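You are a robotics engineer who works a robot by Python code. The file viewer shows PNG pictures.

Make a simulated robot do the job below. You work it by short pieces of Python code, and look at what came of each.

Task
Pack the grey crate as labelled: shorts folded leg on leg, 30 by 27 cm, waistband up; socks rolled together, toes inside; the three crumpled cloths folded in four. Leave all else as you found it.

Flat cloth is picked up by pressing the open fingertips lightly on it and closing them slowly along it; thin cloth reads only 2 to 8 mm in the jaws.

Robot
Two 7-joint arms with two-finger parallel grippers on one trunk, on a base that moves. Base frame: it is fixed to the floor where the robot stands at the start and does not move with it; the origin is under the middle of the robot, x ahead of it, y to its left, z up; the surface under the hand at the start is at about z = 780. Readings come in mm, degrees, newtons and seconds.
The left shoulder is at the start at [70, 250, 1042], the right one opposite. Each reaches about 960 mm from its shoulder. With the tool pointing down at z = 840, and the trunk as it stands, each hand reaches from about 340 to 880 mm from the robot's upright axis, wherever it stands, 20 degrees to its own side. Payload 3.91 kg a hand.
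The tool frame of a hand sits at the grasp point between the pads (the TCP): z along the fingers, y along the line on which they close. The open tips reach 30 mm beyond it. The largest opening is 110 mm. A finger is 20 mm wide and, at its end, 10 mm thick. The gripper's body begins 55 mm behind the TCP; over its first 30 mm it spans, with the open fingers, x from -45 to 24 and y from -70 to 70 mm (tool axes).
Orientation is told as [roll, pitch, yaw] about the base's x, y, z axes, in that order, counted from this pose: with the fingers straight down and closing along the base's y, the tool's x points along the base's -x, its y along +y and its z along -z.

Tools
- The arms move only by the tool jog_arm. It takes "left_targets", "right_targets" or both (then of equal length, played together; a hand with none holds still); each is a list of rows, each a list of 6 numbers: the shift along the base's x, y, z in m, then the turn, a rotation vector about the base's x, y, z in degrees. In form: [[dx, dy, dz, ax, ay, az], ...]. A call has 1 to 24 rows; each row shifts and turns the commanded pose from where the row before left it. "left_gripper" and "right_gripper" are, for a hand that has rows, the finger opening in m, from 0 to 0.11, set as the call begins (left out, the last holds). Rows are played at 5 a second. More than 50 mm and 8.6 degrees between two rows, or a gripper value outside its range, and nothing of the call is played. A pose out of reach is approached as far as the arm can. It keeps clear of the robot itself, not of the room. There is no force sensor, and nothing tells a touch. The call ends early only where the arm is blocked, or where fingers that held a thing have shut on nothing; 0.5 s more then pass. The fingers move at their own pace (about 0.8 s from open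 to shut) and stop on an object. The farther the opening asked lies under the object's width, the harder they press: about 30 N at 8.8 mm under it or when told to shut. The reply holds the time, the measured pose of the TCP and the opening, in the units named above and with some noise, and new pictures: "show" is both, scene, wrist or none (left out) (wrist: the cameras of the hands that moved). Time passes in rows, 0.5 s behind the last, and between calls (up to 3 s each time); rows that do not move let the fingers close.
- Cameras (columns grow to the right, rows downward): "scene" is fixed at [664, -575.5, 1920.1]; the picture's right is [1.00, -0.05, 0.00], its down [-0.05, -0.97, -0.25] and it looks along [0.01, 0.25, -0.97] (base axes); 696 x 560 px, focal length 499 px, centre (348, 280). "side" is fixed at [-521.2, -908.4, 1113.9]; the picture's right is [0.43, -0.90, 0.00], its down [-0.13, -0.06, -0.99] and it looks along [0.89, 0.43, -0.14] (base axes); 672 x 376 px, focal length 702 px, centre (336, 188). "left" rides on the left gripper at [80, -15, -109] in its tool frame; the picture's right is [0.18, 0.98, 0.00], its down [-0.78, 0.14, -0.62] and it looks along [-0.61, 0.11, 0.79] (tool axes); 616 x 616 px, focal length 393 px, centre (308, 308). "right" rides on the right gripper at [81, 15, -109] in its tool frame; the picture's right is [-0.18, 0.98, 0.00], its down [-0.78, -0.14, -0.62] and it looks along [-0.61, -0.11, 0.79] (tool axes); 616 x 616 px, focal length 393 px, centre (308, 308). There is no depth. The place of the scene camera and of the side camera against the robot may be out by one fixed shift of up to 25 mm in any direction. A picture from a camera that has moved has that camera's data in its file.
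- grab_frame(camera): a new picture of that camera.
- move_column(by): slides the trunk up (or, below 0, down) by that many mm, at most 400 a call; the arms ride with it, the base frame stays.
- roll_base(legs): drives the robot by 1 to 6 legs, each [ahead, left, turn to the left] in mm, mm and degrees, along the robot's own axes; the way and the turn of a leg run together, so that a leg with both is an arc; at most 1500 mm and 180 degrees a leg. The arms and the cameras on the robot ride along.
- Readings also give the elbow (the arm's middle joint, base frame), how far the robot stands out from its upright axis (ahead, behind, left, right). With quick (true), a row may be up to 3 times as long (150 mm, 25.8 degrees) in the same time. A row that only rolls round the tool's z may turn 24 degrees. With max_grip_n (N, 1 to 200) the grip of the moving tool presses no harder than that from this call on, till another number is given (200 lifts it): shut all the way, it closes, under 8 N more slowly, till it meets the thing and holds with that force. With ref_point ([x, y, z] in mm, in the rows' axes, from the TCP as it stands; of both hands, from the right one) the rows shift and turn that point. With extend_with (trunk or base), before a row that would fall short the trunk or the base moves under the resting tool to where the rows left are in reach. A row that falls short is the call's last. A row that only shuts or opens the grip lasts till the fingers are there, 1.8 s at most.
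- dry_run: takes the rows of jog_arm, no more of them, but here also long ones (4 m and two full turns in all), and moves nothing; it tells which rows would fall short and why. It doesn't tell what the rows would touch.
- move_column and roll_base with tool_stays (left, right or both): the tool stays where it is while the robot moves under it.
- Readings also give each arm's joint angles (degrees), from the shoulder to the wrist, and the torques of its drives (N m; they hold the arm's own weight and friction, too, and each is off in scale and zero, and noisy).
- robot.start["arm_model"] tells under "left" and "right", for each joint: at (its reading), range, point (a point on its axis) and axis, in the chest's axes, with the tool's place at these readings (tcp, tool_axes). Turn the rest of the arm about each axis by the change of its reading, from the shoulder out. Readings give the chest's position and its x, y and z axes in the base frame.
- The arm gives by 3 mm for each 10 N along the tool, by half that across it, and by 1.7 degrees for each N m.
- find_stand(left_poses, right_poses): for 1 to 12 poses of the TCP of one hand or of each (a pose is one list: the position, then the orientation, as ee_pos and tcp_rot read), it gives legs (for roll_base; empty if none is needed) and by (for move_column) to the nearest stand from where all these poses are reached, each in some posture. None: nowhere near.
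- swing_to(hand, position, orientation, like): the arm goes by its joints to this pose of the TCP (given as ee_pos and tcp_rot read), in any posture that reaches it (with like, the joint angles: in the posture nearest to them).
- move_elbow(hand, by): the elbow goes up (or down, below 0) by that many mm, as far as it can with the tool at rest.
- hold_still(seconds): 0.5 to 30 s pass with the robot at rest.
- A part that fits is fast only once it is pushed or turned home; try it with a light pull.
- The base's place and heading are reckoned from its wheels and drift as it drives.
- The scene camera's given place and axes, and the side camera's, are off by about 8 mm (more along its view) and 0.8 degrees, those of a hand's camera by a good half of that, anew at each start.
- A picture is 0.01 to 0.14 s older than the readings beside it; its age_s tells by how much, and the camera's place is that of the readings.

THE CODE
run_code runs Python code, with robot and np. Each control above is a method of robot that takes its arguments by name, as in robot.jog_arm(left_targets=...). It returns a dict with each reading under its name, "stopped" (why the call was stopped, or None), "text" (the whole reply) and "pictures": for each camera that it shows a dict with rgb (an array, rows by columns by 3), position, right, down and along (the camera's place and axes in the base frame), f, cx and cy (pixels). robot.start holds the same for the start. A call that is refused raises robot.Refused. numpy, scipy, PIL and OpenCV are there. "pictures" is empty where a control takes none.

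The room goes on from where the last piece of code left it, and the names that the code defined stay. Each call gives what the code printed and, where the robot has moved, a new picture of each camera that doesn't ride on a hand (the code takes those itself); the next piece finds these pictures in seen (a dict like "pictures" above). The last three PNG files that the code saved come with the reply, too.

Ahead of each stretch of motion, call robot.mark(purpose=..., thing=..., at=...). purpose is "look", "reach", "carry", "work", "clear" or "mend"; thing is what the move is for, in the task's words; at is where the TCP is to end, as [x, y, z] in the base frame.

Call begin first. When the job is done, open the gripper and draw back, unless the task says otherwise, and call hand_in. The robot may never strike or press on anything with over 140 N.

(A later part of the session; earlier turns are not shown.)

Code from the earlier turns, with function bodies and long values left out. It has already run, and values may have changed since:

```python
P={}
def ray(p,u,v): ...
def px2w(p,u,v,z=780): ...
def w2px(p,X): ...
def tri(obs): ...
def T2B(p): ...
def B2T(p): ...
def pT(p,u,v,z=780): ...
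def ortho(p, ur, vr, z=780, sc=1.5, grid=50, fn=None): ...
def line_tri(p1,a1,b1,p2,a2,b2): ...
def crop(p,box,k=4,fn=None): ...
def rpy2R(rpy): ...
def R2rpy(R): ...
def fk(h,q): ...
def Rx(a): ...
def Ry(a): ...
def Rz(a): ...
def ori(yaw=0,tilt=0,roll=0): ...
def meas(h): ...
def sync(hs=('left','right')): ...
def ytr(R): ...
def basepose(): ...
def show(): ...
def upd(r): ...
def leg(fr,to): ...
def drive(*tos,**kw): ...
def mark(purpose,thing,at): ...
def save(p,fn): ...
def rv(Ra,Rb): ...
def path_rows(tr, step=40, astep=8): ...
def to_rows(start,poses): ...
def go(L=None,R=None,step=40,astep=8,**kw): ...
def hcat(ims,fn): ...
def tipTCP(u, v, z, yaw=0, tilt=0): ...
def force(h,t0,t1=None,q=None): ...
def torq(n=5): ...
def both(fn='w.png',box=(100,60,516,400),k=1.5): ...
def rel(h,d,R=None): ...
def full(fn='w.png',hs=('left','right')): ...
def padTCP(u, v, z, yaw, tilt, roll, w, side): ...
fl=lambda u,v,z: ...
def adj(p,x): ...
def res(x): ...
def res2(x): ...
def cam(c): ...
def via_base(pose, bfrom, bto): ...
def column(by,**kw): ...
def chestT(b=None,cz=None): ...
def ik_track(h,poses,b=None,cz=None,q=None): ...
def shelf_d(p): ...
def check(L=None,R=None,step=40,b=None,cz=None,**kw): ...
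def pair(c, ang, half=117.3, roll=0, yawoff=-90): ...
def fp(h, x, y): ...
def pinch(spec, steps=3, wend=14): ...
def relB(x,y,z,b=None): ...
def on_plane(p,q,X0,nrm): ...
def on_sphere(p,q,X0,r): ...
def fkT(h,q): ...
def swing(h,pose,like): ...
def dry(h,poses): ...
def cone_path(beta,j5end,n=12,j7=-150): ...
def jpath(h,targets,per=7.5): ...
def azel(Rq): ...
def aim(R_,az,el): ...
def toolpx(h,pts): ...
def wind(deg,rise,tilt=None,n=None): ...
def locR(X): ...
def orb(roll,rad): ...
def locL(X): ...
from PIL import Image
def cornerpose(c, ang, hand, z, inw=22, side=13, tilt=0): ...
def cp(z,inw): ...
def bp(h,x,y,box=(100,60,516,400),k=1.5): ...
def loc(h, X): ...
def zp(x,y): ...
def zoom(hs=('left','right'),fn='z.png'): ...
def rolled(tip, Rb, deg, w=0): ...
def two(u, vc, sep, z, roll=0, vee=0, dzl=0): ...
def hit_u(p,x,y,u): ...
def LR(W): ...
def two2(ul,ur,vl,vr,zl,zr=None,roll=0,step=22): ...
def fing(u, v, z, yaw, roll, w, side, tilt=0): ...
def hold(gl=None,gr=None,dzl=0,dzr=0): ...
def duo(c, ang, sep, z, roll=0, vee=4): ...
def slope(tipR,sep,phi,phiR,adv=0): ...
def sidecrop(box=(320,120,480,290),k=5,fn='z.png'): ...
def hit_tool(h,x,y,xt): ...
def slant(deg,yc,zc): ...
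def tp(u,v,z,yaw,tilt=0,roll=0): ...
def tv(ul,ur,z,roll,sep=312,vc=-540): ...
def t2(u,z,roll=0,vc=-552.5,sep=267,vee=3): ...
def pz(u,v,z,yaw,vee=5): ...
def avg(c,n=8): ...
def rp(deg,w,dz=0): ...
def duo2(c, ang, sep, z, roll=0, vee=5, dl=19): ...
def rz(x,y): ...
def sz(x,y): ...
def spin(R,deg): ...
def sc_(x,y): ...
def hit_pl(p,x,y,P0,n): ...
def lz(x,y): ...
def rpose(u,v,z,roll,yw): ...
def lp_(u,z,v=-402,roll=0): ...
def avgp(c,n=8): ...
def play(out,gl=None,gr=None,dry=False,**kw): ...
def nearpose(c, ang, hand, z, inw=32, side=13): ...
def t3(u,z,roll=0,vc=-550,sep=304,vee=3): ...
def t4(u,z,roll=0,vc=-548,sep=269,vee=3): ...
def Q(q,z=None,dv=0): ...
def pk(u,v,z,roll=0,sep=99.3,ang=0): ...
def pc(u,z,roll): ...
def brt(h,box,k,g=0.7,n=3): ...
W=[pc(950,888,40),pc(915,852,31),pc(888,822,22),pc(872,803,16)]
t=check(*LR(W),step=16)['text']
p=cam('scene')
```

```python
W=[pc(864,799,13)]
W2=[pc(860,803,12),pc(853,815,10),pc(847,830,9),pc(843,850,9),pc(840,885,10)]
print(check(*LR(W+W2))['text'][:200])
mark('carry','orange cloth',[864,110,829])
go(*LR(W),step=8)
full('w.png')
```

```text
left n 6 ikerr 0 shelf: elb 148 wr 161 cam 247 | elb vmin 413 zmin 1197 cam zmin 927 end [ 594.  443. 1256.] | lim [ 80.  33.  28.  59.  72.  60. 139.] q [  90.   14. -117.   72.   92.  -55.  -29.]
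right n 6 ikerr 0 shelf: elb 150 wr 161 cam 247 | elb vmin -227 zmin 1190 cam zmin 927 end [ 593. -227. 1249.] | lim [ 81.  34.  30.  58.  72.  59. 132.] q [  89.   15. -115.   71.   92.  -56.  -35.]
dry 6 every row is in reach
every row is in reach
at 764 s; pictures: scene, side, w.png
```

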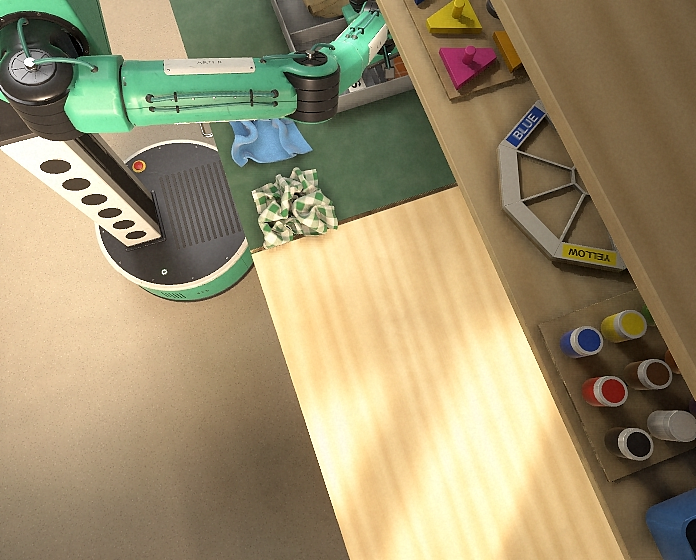

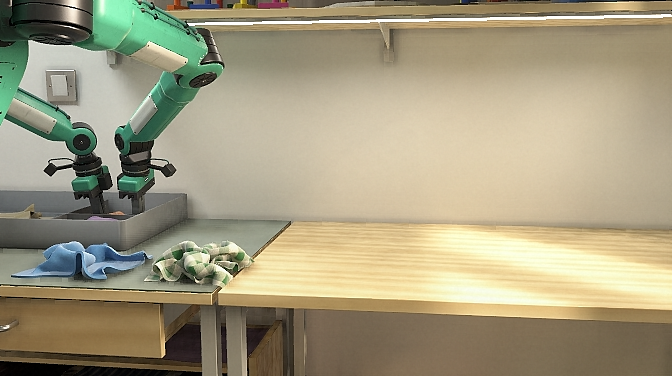

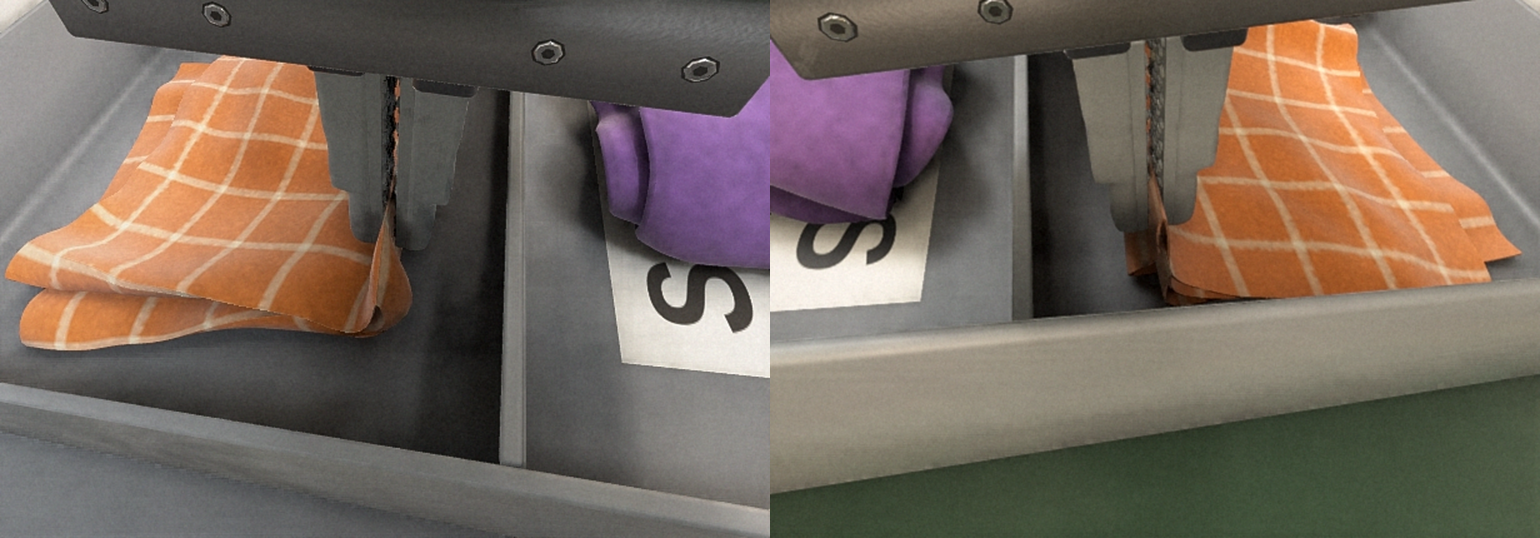

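```python
mark('clear','orange cloth',[835,110,914])
go(*LR([pc(862,800,12.5)]),gl=14,gr=14)
go(*LR([pc(857,805,11),pc(851,817,9),pc(846,832,8),pc(843,852,8),pc(842,885,10)]),step=12)
full('w.png');show()
```

```text
t 767.9 base [132.  111.5   0.1] chest z 1262.6 stopped None
left [834.6 160.  914.4] [-88.2   5.    9.9] w 14.4 err [ 0.  -1.1 -0. ] elb [ 593.  444. 1260.] q [91, 15, -117, 74, 92, -55, -28]
right [839.8  56.9 914.6] [93.3  5.  -9.8] w 13.8 err [0.7 0.2 0.2] elb [ 593. -230. 1249.] q [89, 15, -114, 72, 91, -57, -35]
at 768 s; pictures: scene, side, w.png
```

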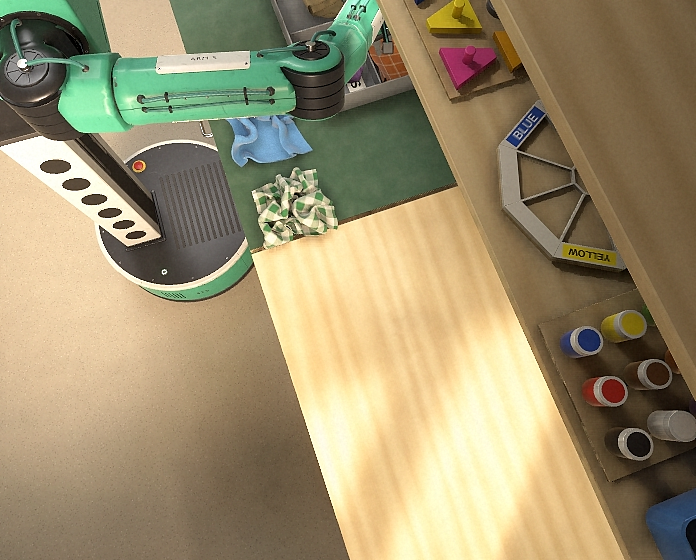

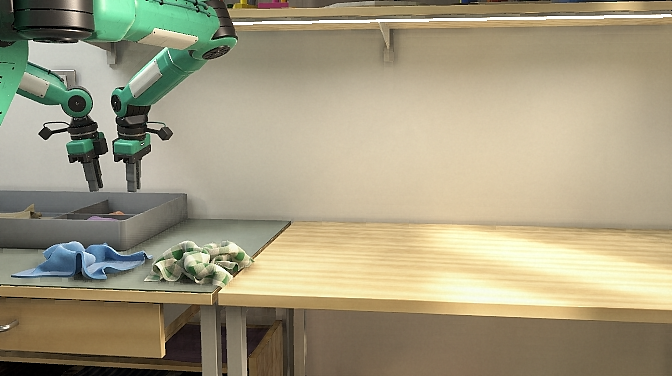

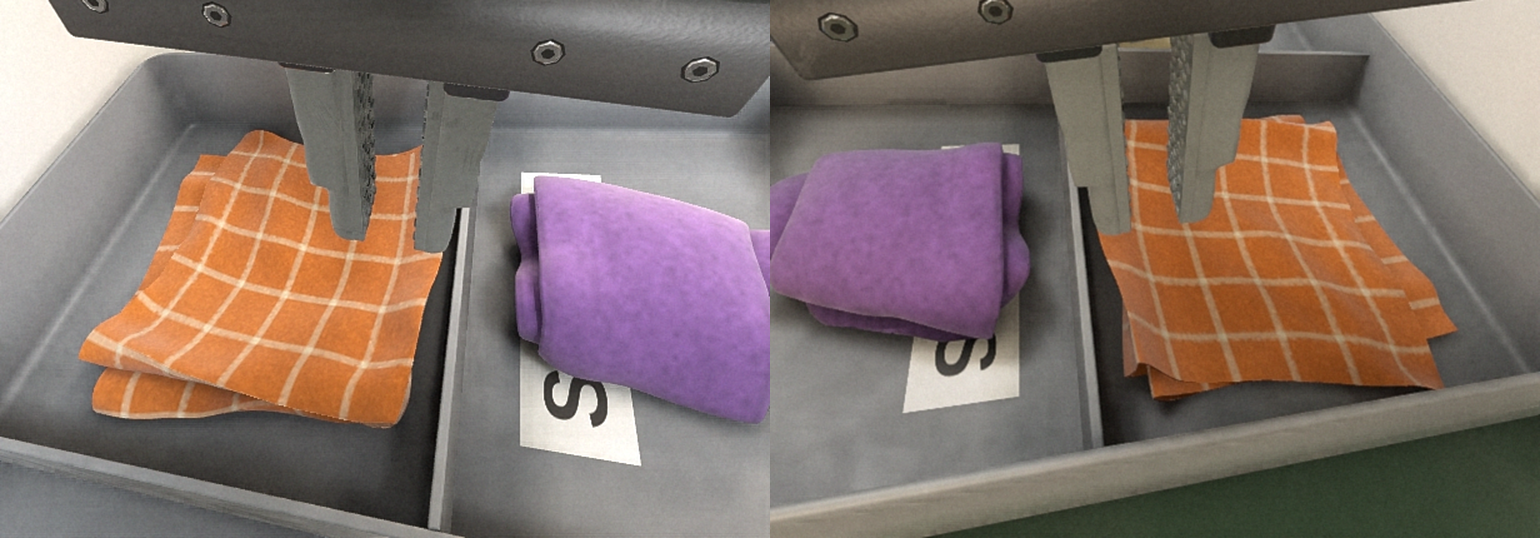

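```python
for h in('left','right'):
    p=avgp(h,4)
    Image.fromarray(p['rgb']).crop((150,40,600,400)).rotate(180).resize((1350,1080),Image.LANCZOS).save(h+'.png')
```

```text
at 768 s; pictures: left.png, right.png
```

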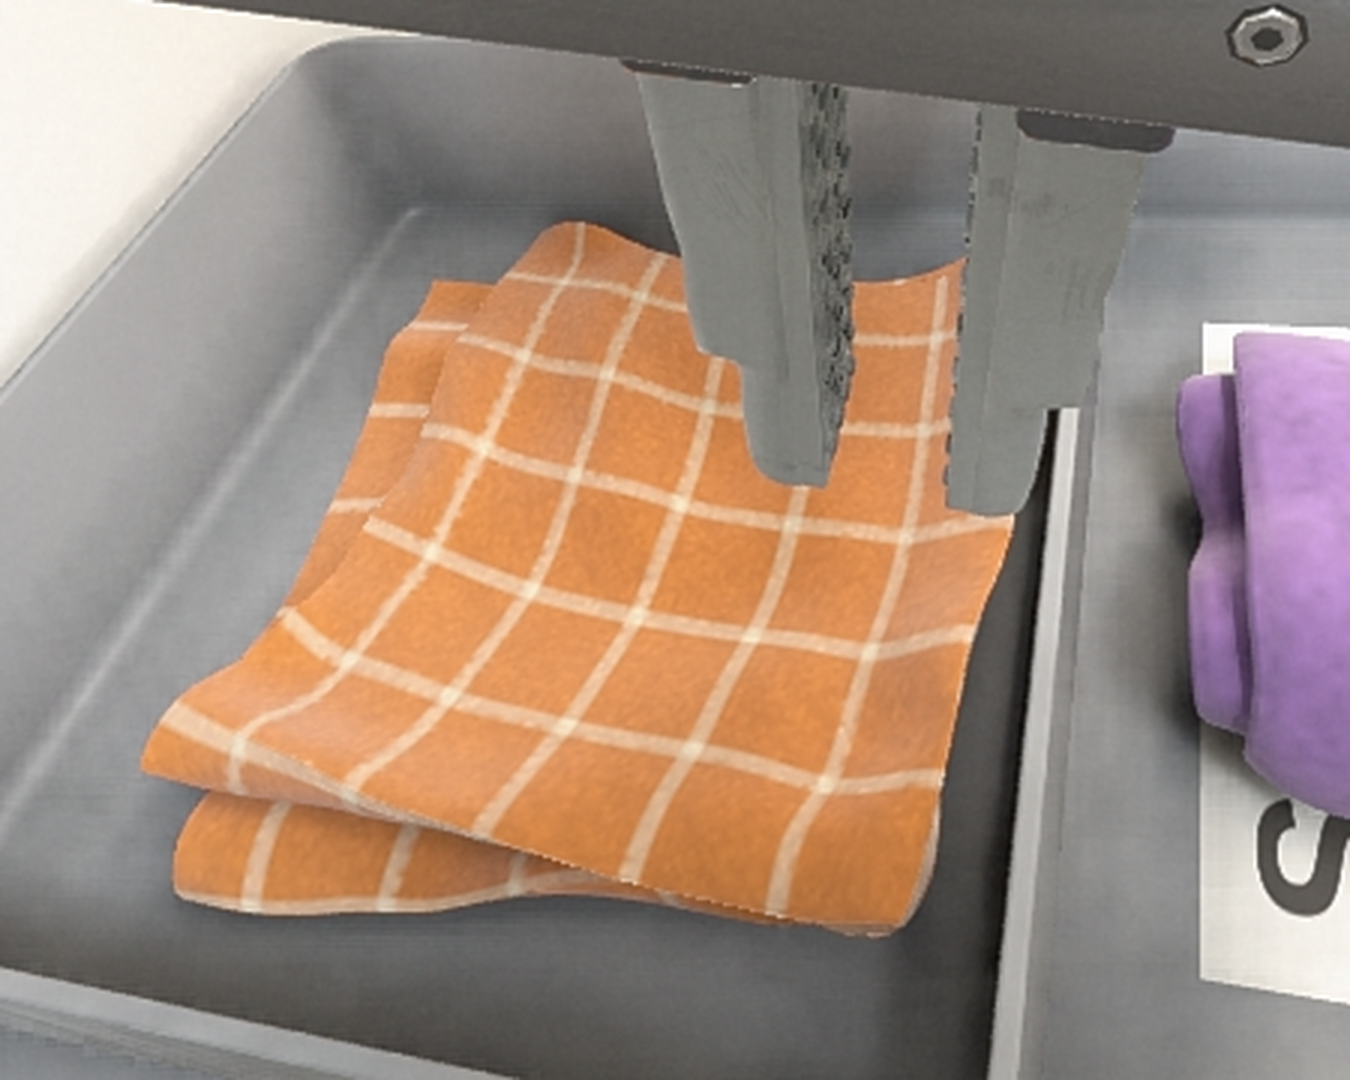

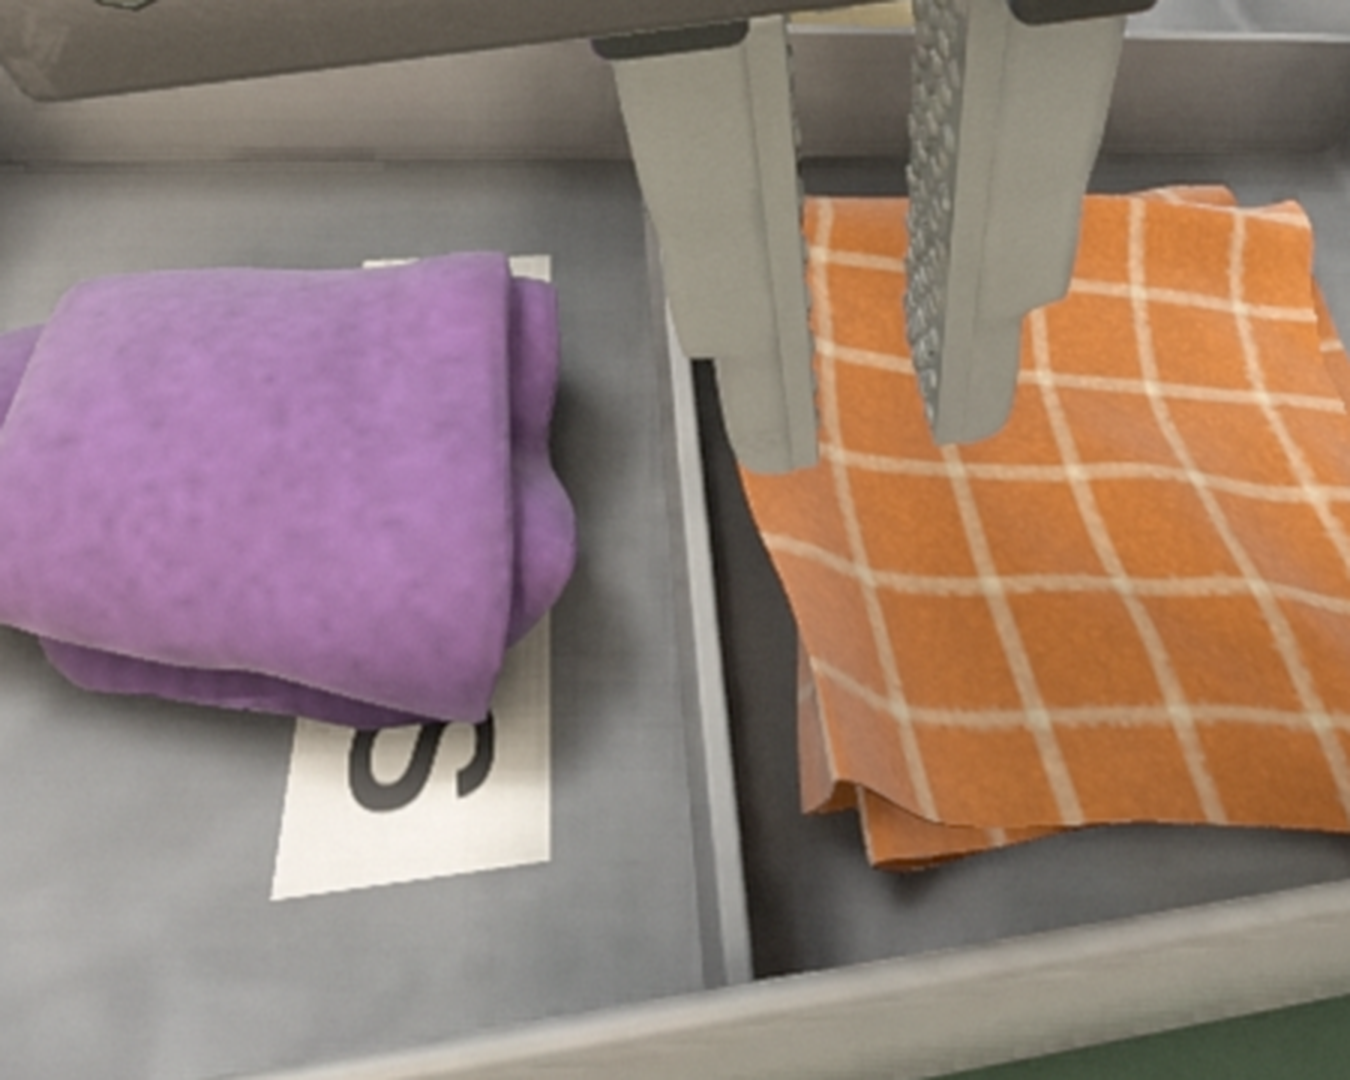

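```python
def r3(x,y): return 600-x/3-.5,400-y/3-.5
pairs={'r1c5':((823,783),(822,255)),'r2c5':((868,655),(822,352)),'r3c5':((905,540),(835,460)),'r4c5':((925,432),(868,580)),'r5c5':((938,340),(900,712)),
'r2c3':((638,617),(1043,378)),'r3c3':((682,503),(1075,470)),'r4c3':((708,407),(1125,583)),'r1c2':((452,697),(1140,295)),'r3c2':((577,473),(1197,478)),'r1c1':((348,660),(1243,307)),'r2c1':((432,552),(1265,398)),'r3c1':((483,447),(1312,495)),'r5c2':((643,297),(1325,720))}
for k,(a,b) in pairs.items():
    X,e=tri([(P['left'],*r3(*a)),(P['right'],*r3(*b))]);print(k,B2T(X).round(),e)
for z in (800,810,820):
    print(z,[pT(P['left'],*r3(*a),z).round()[:2] for a in[(1010,522),(972,632),(940,778),(900,930)]],[pT(P['right'],*r3(*a),z).round()[:2] for a in[(763,537),(815,660),(840,780)]])
```

```text
r1c5 [862. 175. 796.] [array([-1.6, -0.3]), array([-1.1,  0.2])]
r2c5 [860. 147. 791.] [array([-2.5, -0.5]), array([-2. ,  0.4])]
r3c5 [860. 117. 787.] [array([-1.3, -0.3]), array([-1.3,  0.2])]
r4c5 [863.  86. 785.] [array([0.3, 0.1]), array([ 0.3, -0.1])]
r5c5 [865.  57. 784.] [array([0.3, 0.1]), array([ 0.4, -0.1])]
r2c3 [917. 142. 784.] [array([0.4, 0.1]), array([ 0.3, -0.1])]
r3c3 [917. 113. 785.] [array([1. , 0.3]), array([ 1. , -0.3])]
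r4c3 [921.  83. 783.] [array([1.3, 0.5]), array([ 1.4, -0.4])]
r1c2 [950. 168. 788.] [array([1.5, 0.6]), array([ 1.1, -0.5])]
r3c2 [947. 109. 786.] [array([1.5, 0.6]), array([ 1.5, -0.5])]
r1c1 [979. 164. 788.] [array([2. , 0.8]), array([ 1.6, -0.7])]
r2c1 [975. 134. 785.] [array([1.9, 0.8]), array([ 1.7, -0.7])]
r3c1 [976. 103. 785.] [array([1.3, 0.6]), array([ 1.4, -0.6])]
r5c2 [954.  48. 785.] [array([2.5, 1.1]), array([ 3.5, -1.1])]
800 [array([836., 118.]), array([840., 143.]), array([841., 172.]), array([843., 197.])] [array([839.,  89.]), array([847.,  61.]), array([849.,  38.])]
810 [array([835., 124.]), array([838., 148.]), array([839., 175.]), array([841., 199.])] [array([838.,  83.]), array([845.,  56.]), array([847.,  35.])]
820 [array([833., 130.]), array([836., 153.]), array([837., 179.]), array([839., 202.])] [array([836.,  76.]), array([844.,  52.]), array([846.,  31.])]
at 768 s; pictures: none, as the robot has not moved
```

```python
p=avgp('scene',10)
a=ortho(p,(390,660),(-380,-110),783,3.5,50)
A=avgp('side',10)
b=Image.fromarray(A['rgb']).crop((135,225,265,300)).resize((1040,600),Image.BICUBIC)
a.save('o.png');b.save('z.png')
```

```text
at 768 s; pictures: o.png, z.png
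```

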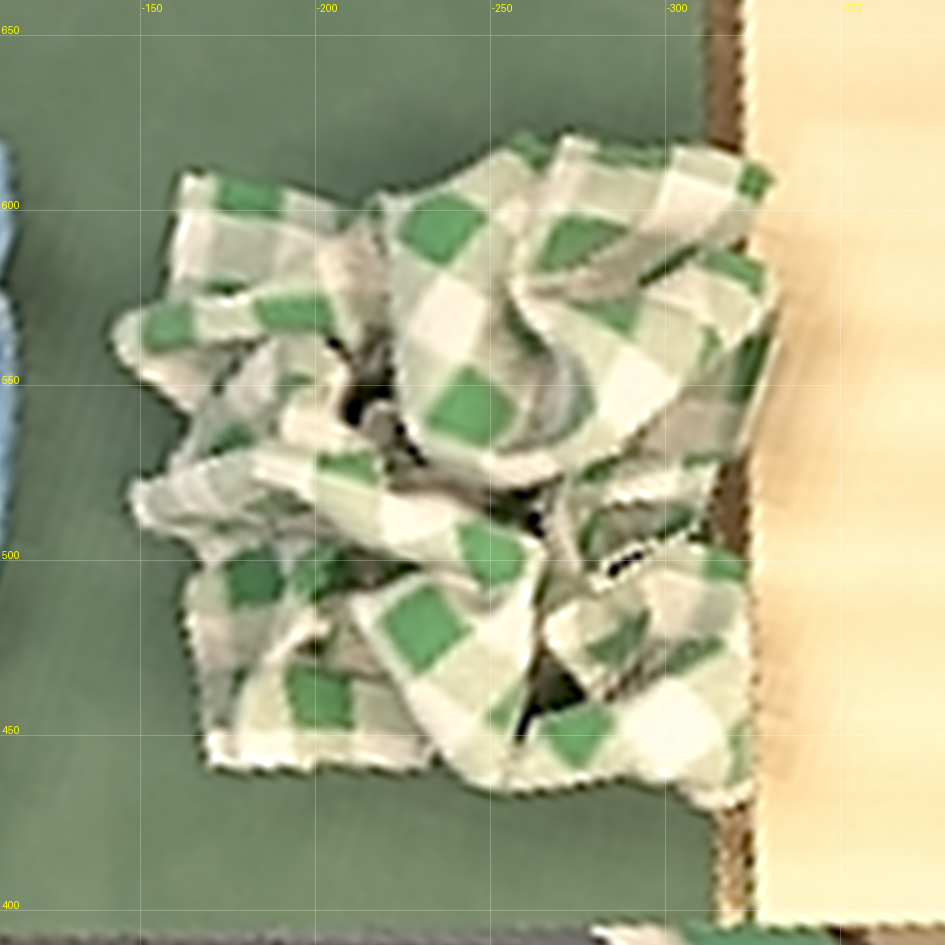

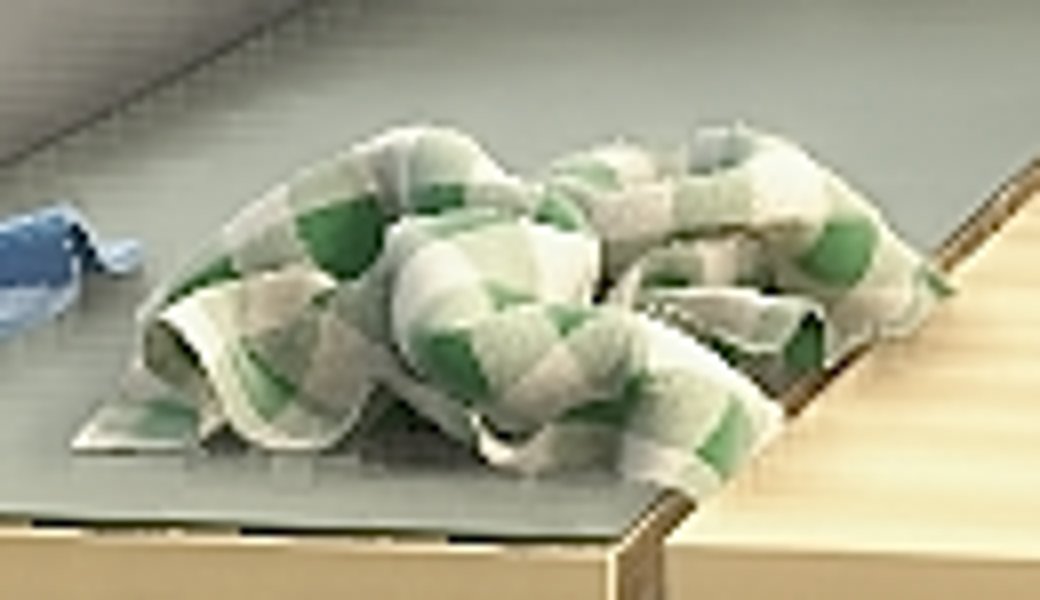

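```python
def dq(c,ang,sep,z,roll=0,vee=4): return duo(c,ang,sep,z,roll,vee)
W=[dq((790,105),-3,110,905,7),dq((720,97),-25,125,920,2),dq((660,88),-60,138,925,0),dq((632,83),-90,145,925,0)]
r=check(*LR(W));print(r['text'][:300])
```

```text
left n 14 ikerr 0 shelf: elb 143 wr 118 cam 204 | elb vmin 409 zmin 1266 cam zmin 1026 end [ 599.  409. 1272.] | lim [76. 32. 30. 58. 64. 44. 64.] q [  92.    9. -111.   84.   99.  -71. -108.]
right n 14 ikerr 0 shelf: elb 153 wr 133 cam 220 | elb vmin -291 zmin 1260 cam zmin 1026 end [ 585. -255. 1292.] | lim [73. 41. 29. 25. 73. 47. 70.] q [  95.   20. -115.  119.   79.  -68.  102.]
dry 14 every row is in reach
every row is in reach
at 768 s; pictures: scene, side
```

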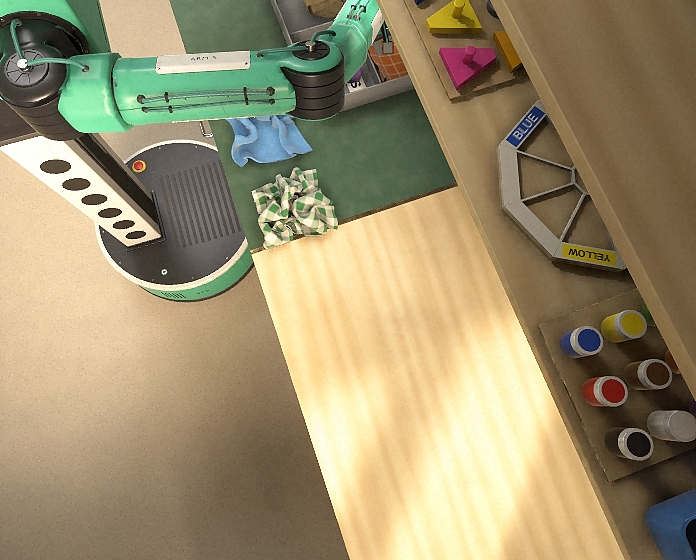

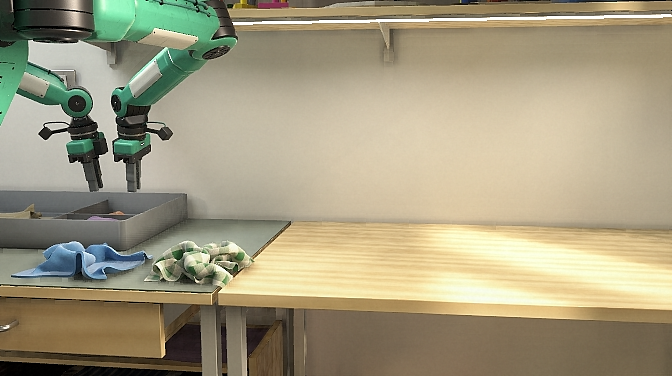

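```python
mark('reach','green checked cloth',[592,-188,955])
go(*LR(W),gl=42,gr=42)
drive((20,-160,0))
show();full('w.png')
```

```text
t 774.3 base [  21.8 -167.1    0.1] chest z 1260.8 stopped None
left [ 593.1 -194.5  955.9] [179.8   3.9   0.1] w 42.4 err [0. 0. 0.] elb [ 487.  136. 1274.] q [93, 10, -111, 86, 98, -71, -107]
right [ 445.4 -193.4  955.5] [0.1 3.8 0. ] w 41.8 err [0. 0. 0.] elb [ 473. -528. 1297.] q [97, 18, -116, 120, 79, -67, 102]
at 774 s; pictures: scene, side, w.png
```

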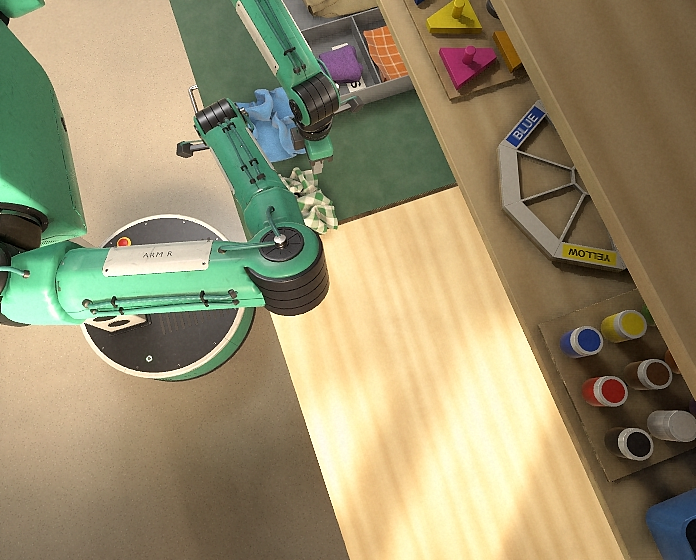

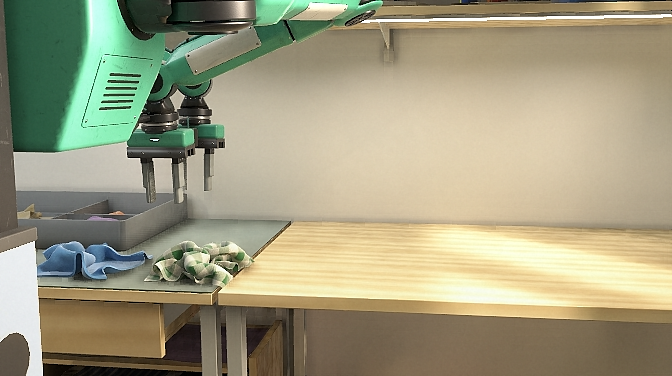

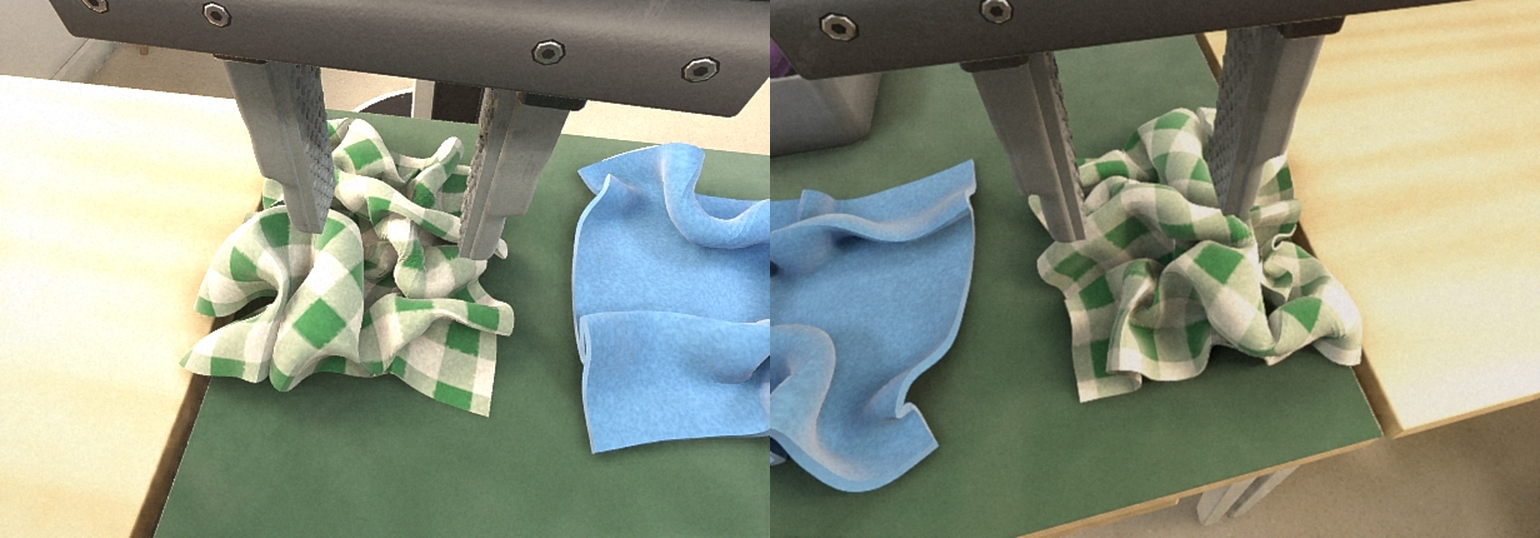

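```python
pl=avgp('left',5);pr=avgp('right',5)
GL,GR=pl,pr
Image.fromarray(pl['rgb']).crop((190,80,490,350)).rotate(180).resize((1200,1080),Image.BICUBIC).save('left.png')
Image.fromarray(pr['rgb']).crop((125,90,425,360)).rotate(180).resize((1200,1080),Image.BICUBIC).save('right.png')
hcat([ortho(pl,(400,650),(-350,-110),779,3,25),ortho(pr,(400,650),(-350,-110),779,3,25)],'o.png')
```

```text
at 774 s; pictures: left.png, right.png, o.png
```

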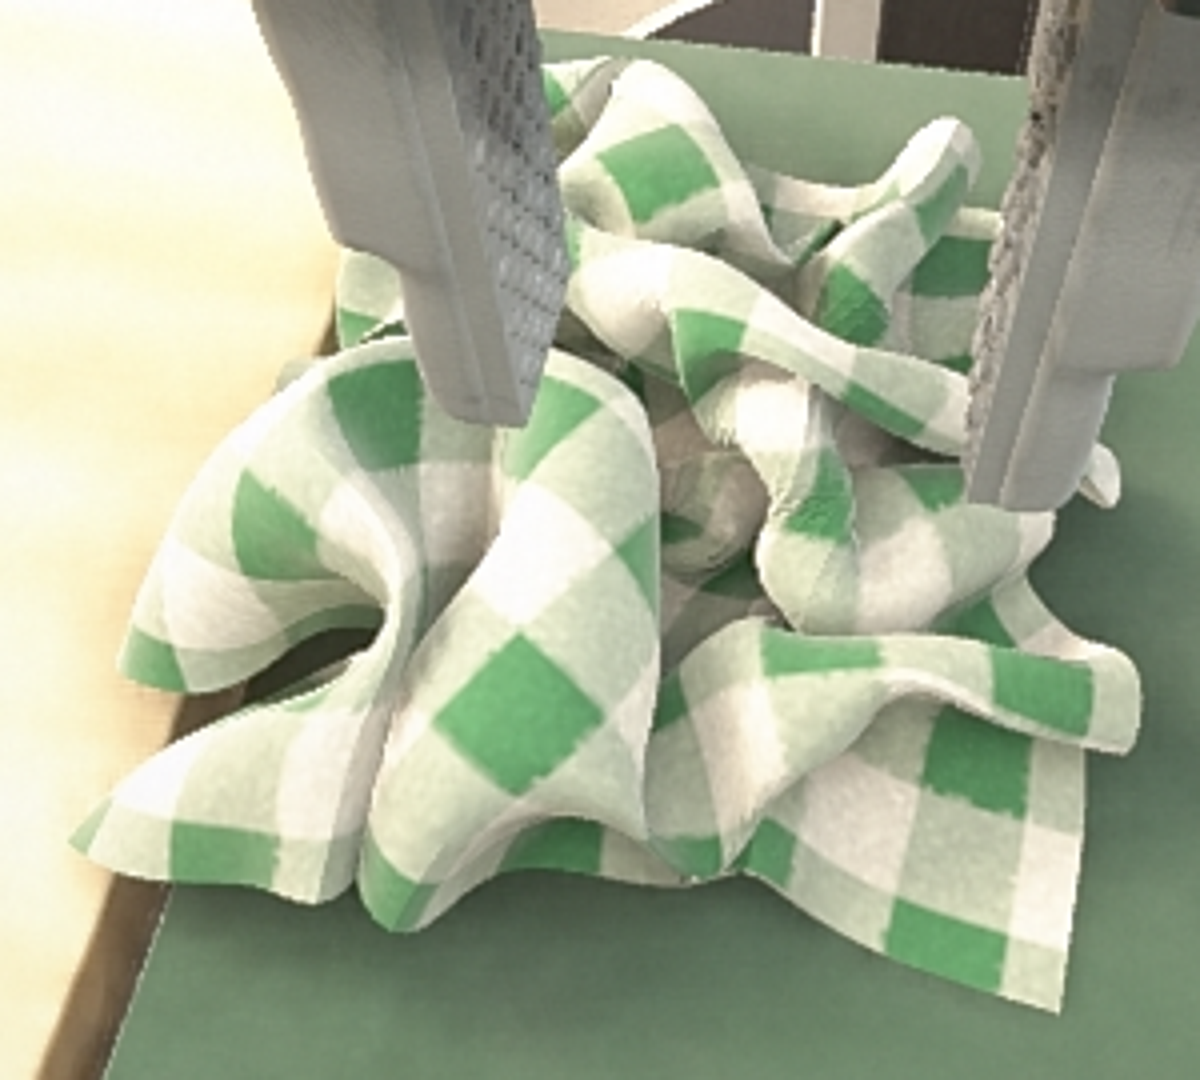

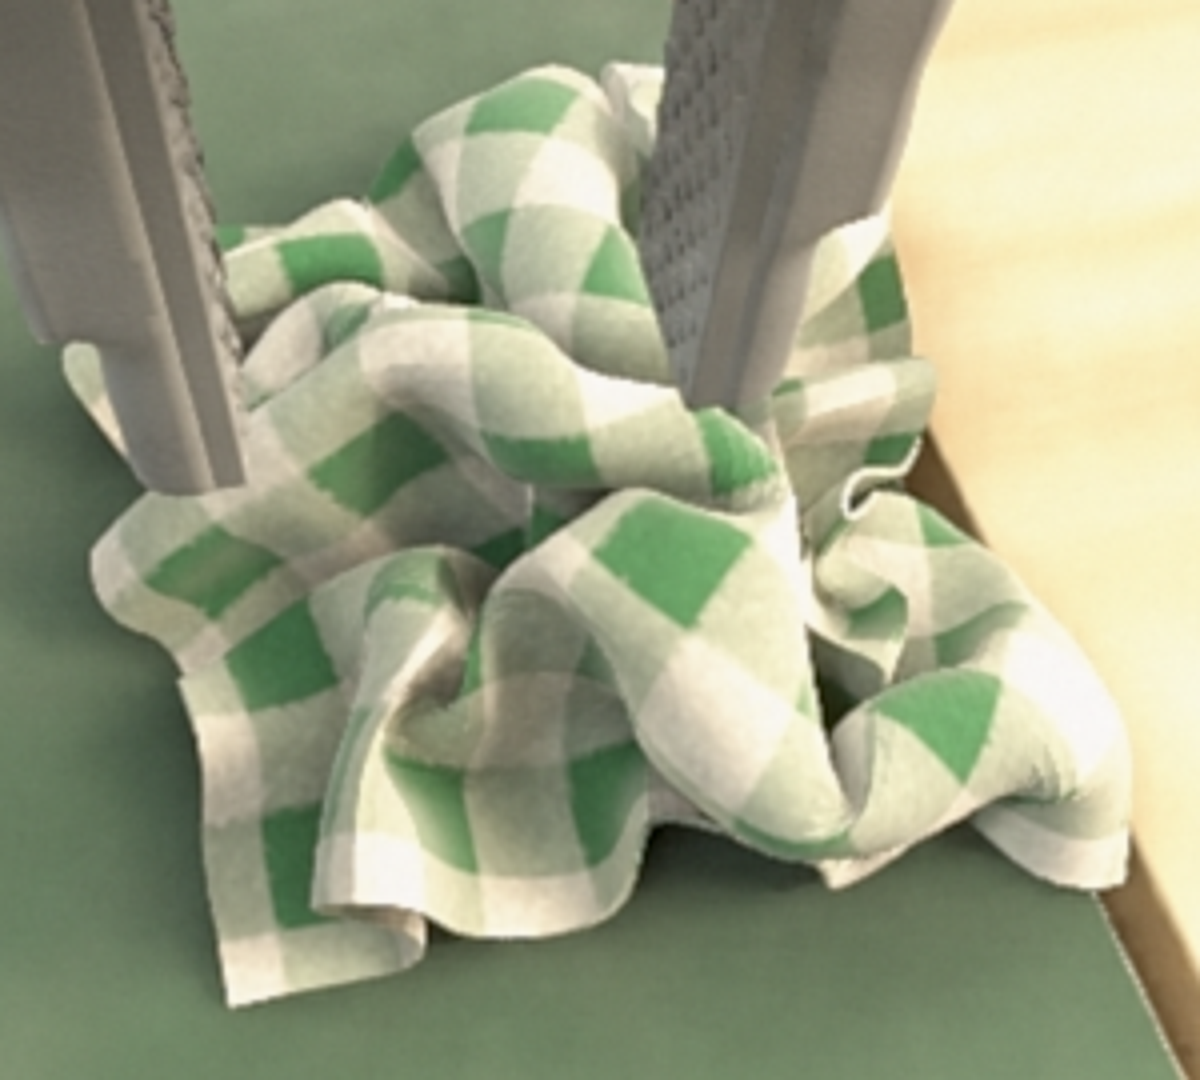

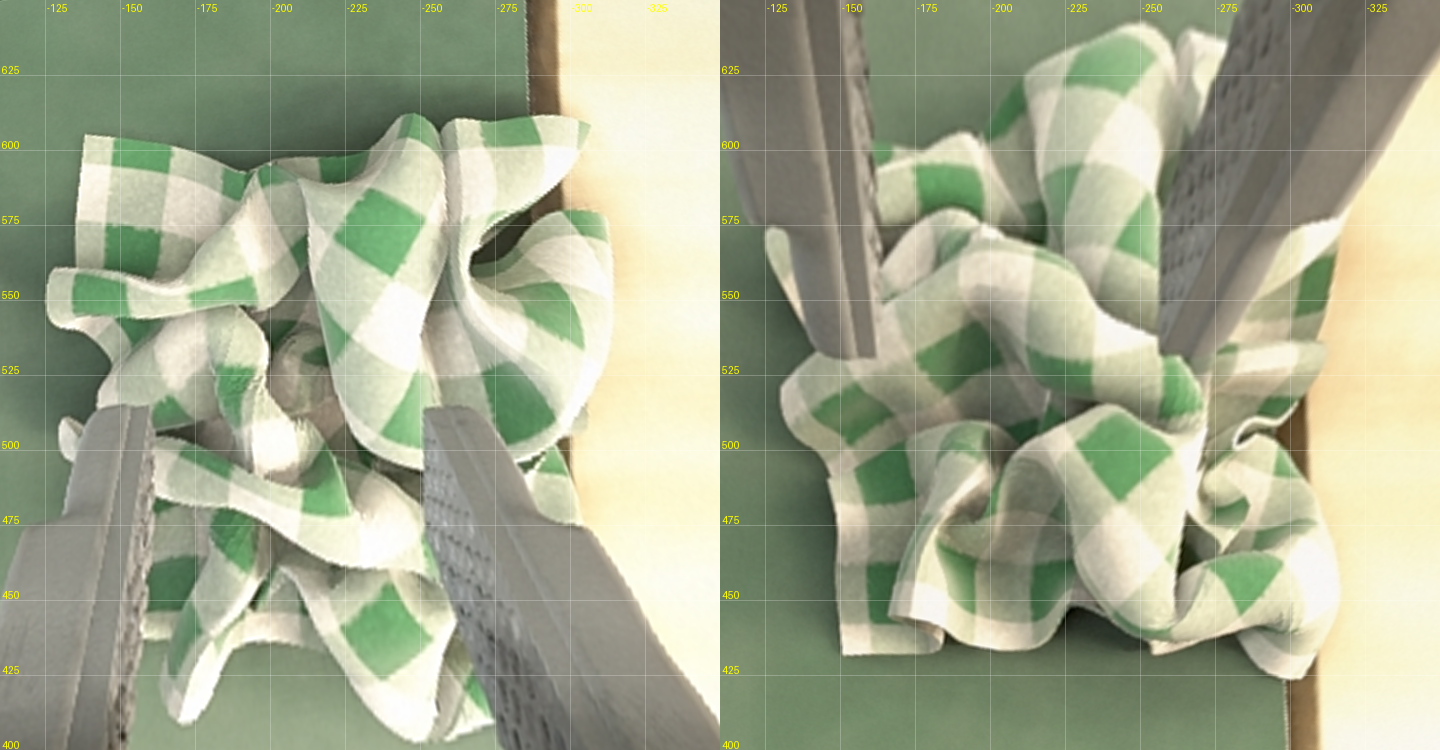

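```python
cL=np.array([605.,-138]);cR=np.array([432.,-151])
def cp_(c,th,inw,side,z,hand):
    e1=(Rz(th)@np.array([0,-1.,0]))[:2];e2=(Rz(th)@np.array([-1. if hand=='left' else 1.,0,0]))[:2]
    p=c+e1*inw+e2*side
    return tp(p[0],p[1],z,th+(-180 if hand=='left' else 0))
L=[cp_(cL,-6,12,13,860,'left'),cp_(cL,-10,5,14,805,'left'),cp_(cL,-10,8,14,786,'left')]
R=[cp_(cR,0,0,14,860,'right'),cp_(cR,0,-19,14,812,'right'),cp_(cR,0,-15,14,787,'right')]
L2=[cp_(cL,-10,18,14,784,'left'),cp_(cL,-10,28,14,783.5,'left')]
R2=[cp_(cR,0,6,14,784.5,'right'),cp_(cR,0,28,14,784,'right')]
r=check(L+L2,R+R2);print(r['text'][:100])
mark('reach','green checked cloth',L2[-1][0])
go(L,R,step=30)
full('w.png');show()
```

```text
left n 8 ikerr 0 shelf: elb 255 wr 197 cam 232 | elb vmin 137 zmin 1195 cam zmin 922 end [ 483.  137. 1195.] | lim [79. 33. 28. 55. 68. 46. 55.] q [  82.   10. -119.   81.   86.  -59. -115.]
right n 8 ikerr 0 shelf: elb 255 wr 335 cam 442 | elb vmin -513 zmin 1194 cam zmin 923 end [ 481. -492. 1200.] | lim [76. 31. 24. 28. 85. 49. 70.] q [  82.   13. -123.  106.   71.  -59.  100.]
dry 8 every row is in reach
every row is in reach
t 776.6 base [  21.9 -167.     0.1] chest z 1261.2 stopped None
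left [ 590.3 -143.   815.6] [170.3   0.1   0.1] w 42.4 err [ 0.4  0.5 -0.4] elb [ 479.  156. 1201.] q [83, 13, -119, 84, 85, -59, -116]
right [ 446.2 -135.1  817.5] [ 0.2 -0.  -0.1] w 41.8 err [0.2 0.9 0.5] elb [ 483. -453. 1195.] q [82, 7, -121, 102, 74, -61, 101]
at 777 s; pictures: scene, side, w.png
```

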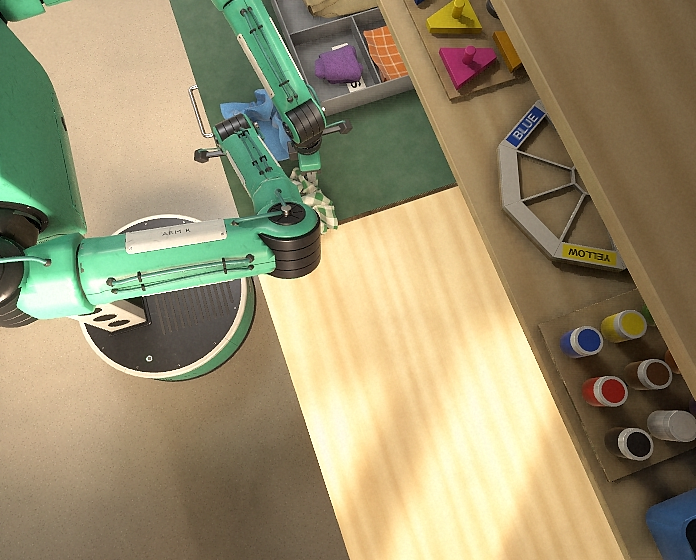

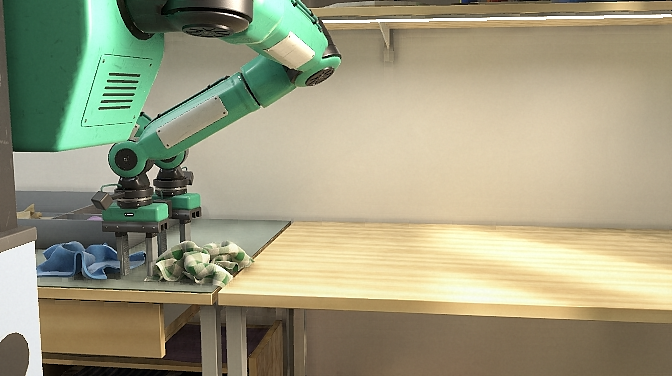

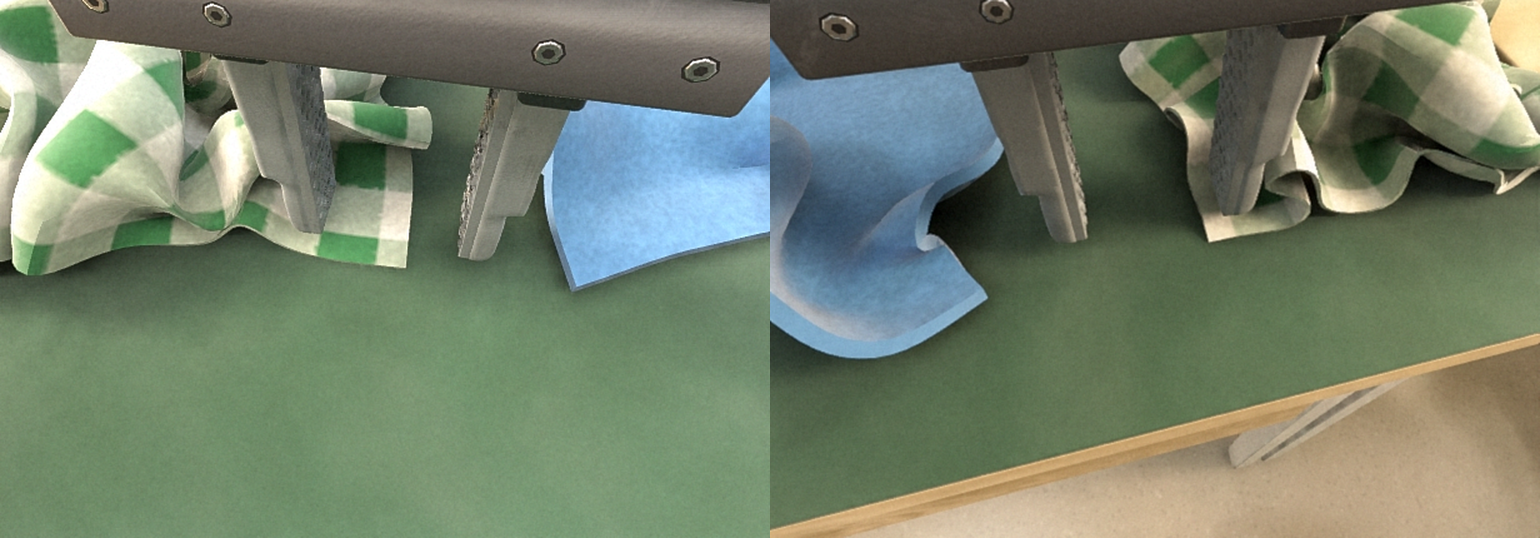

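```python
print(pT(P['left'],*fp('left',406,268),779).round(),pT(P['right'],*fp('right',1209,241),779).round())
go(L2,R2,step=10)
zoom(fn='z.png');full('w.png')
```

```text
[ 605. -139.  779.] [ 433. -153.  779.]
at 778 s; pictures: scene, side, z.png, w.png
```

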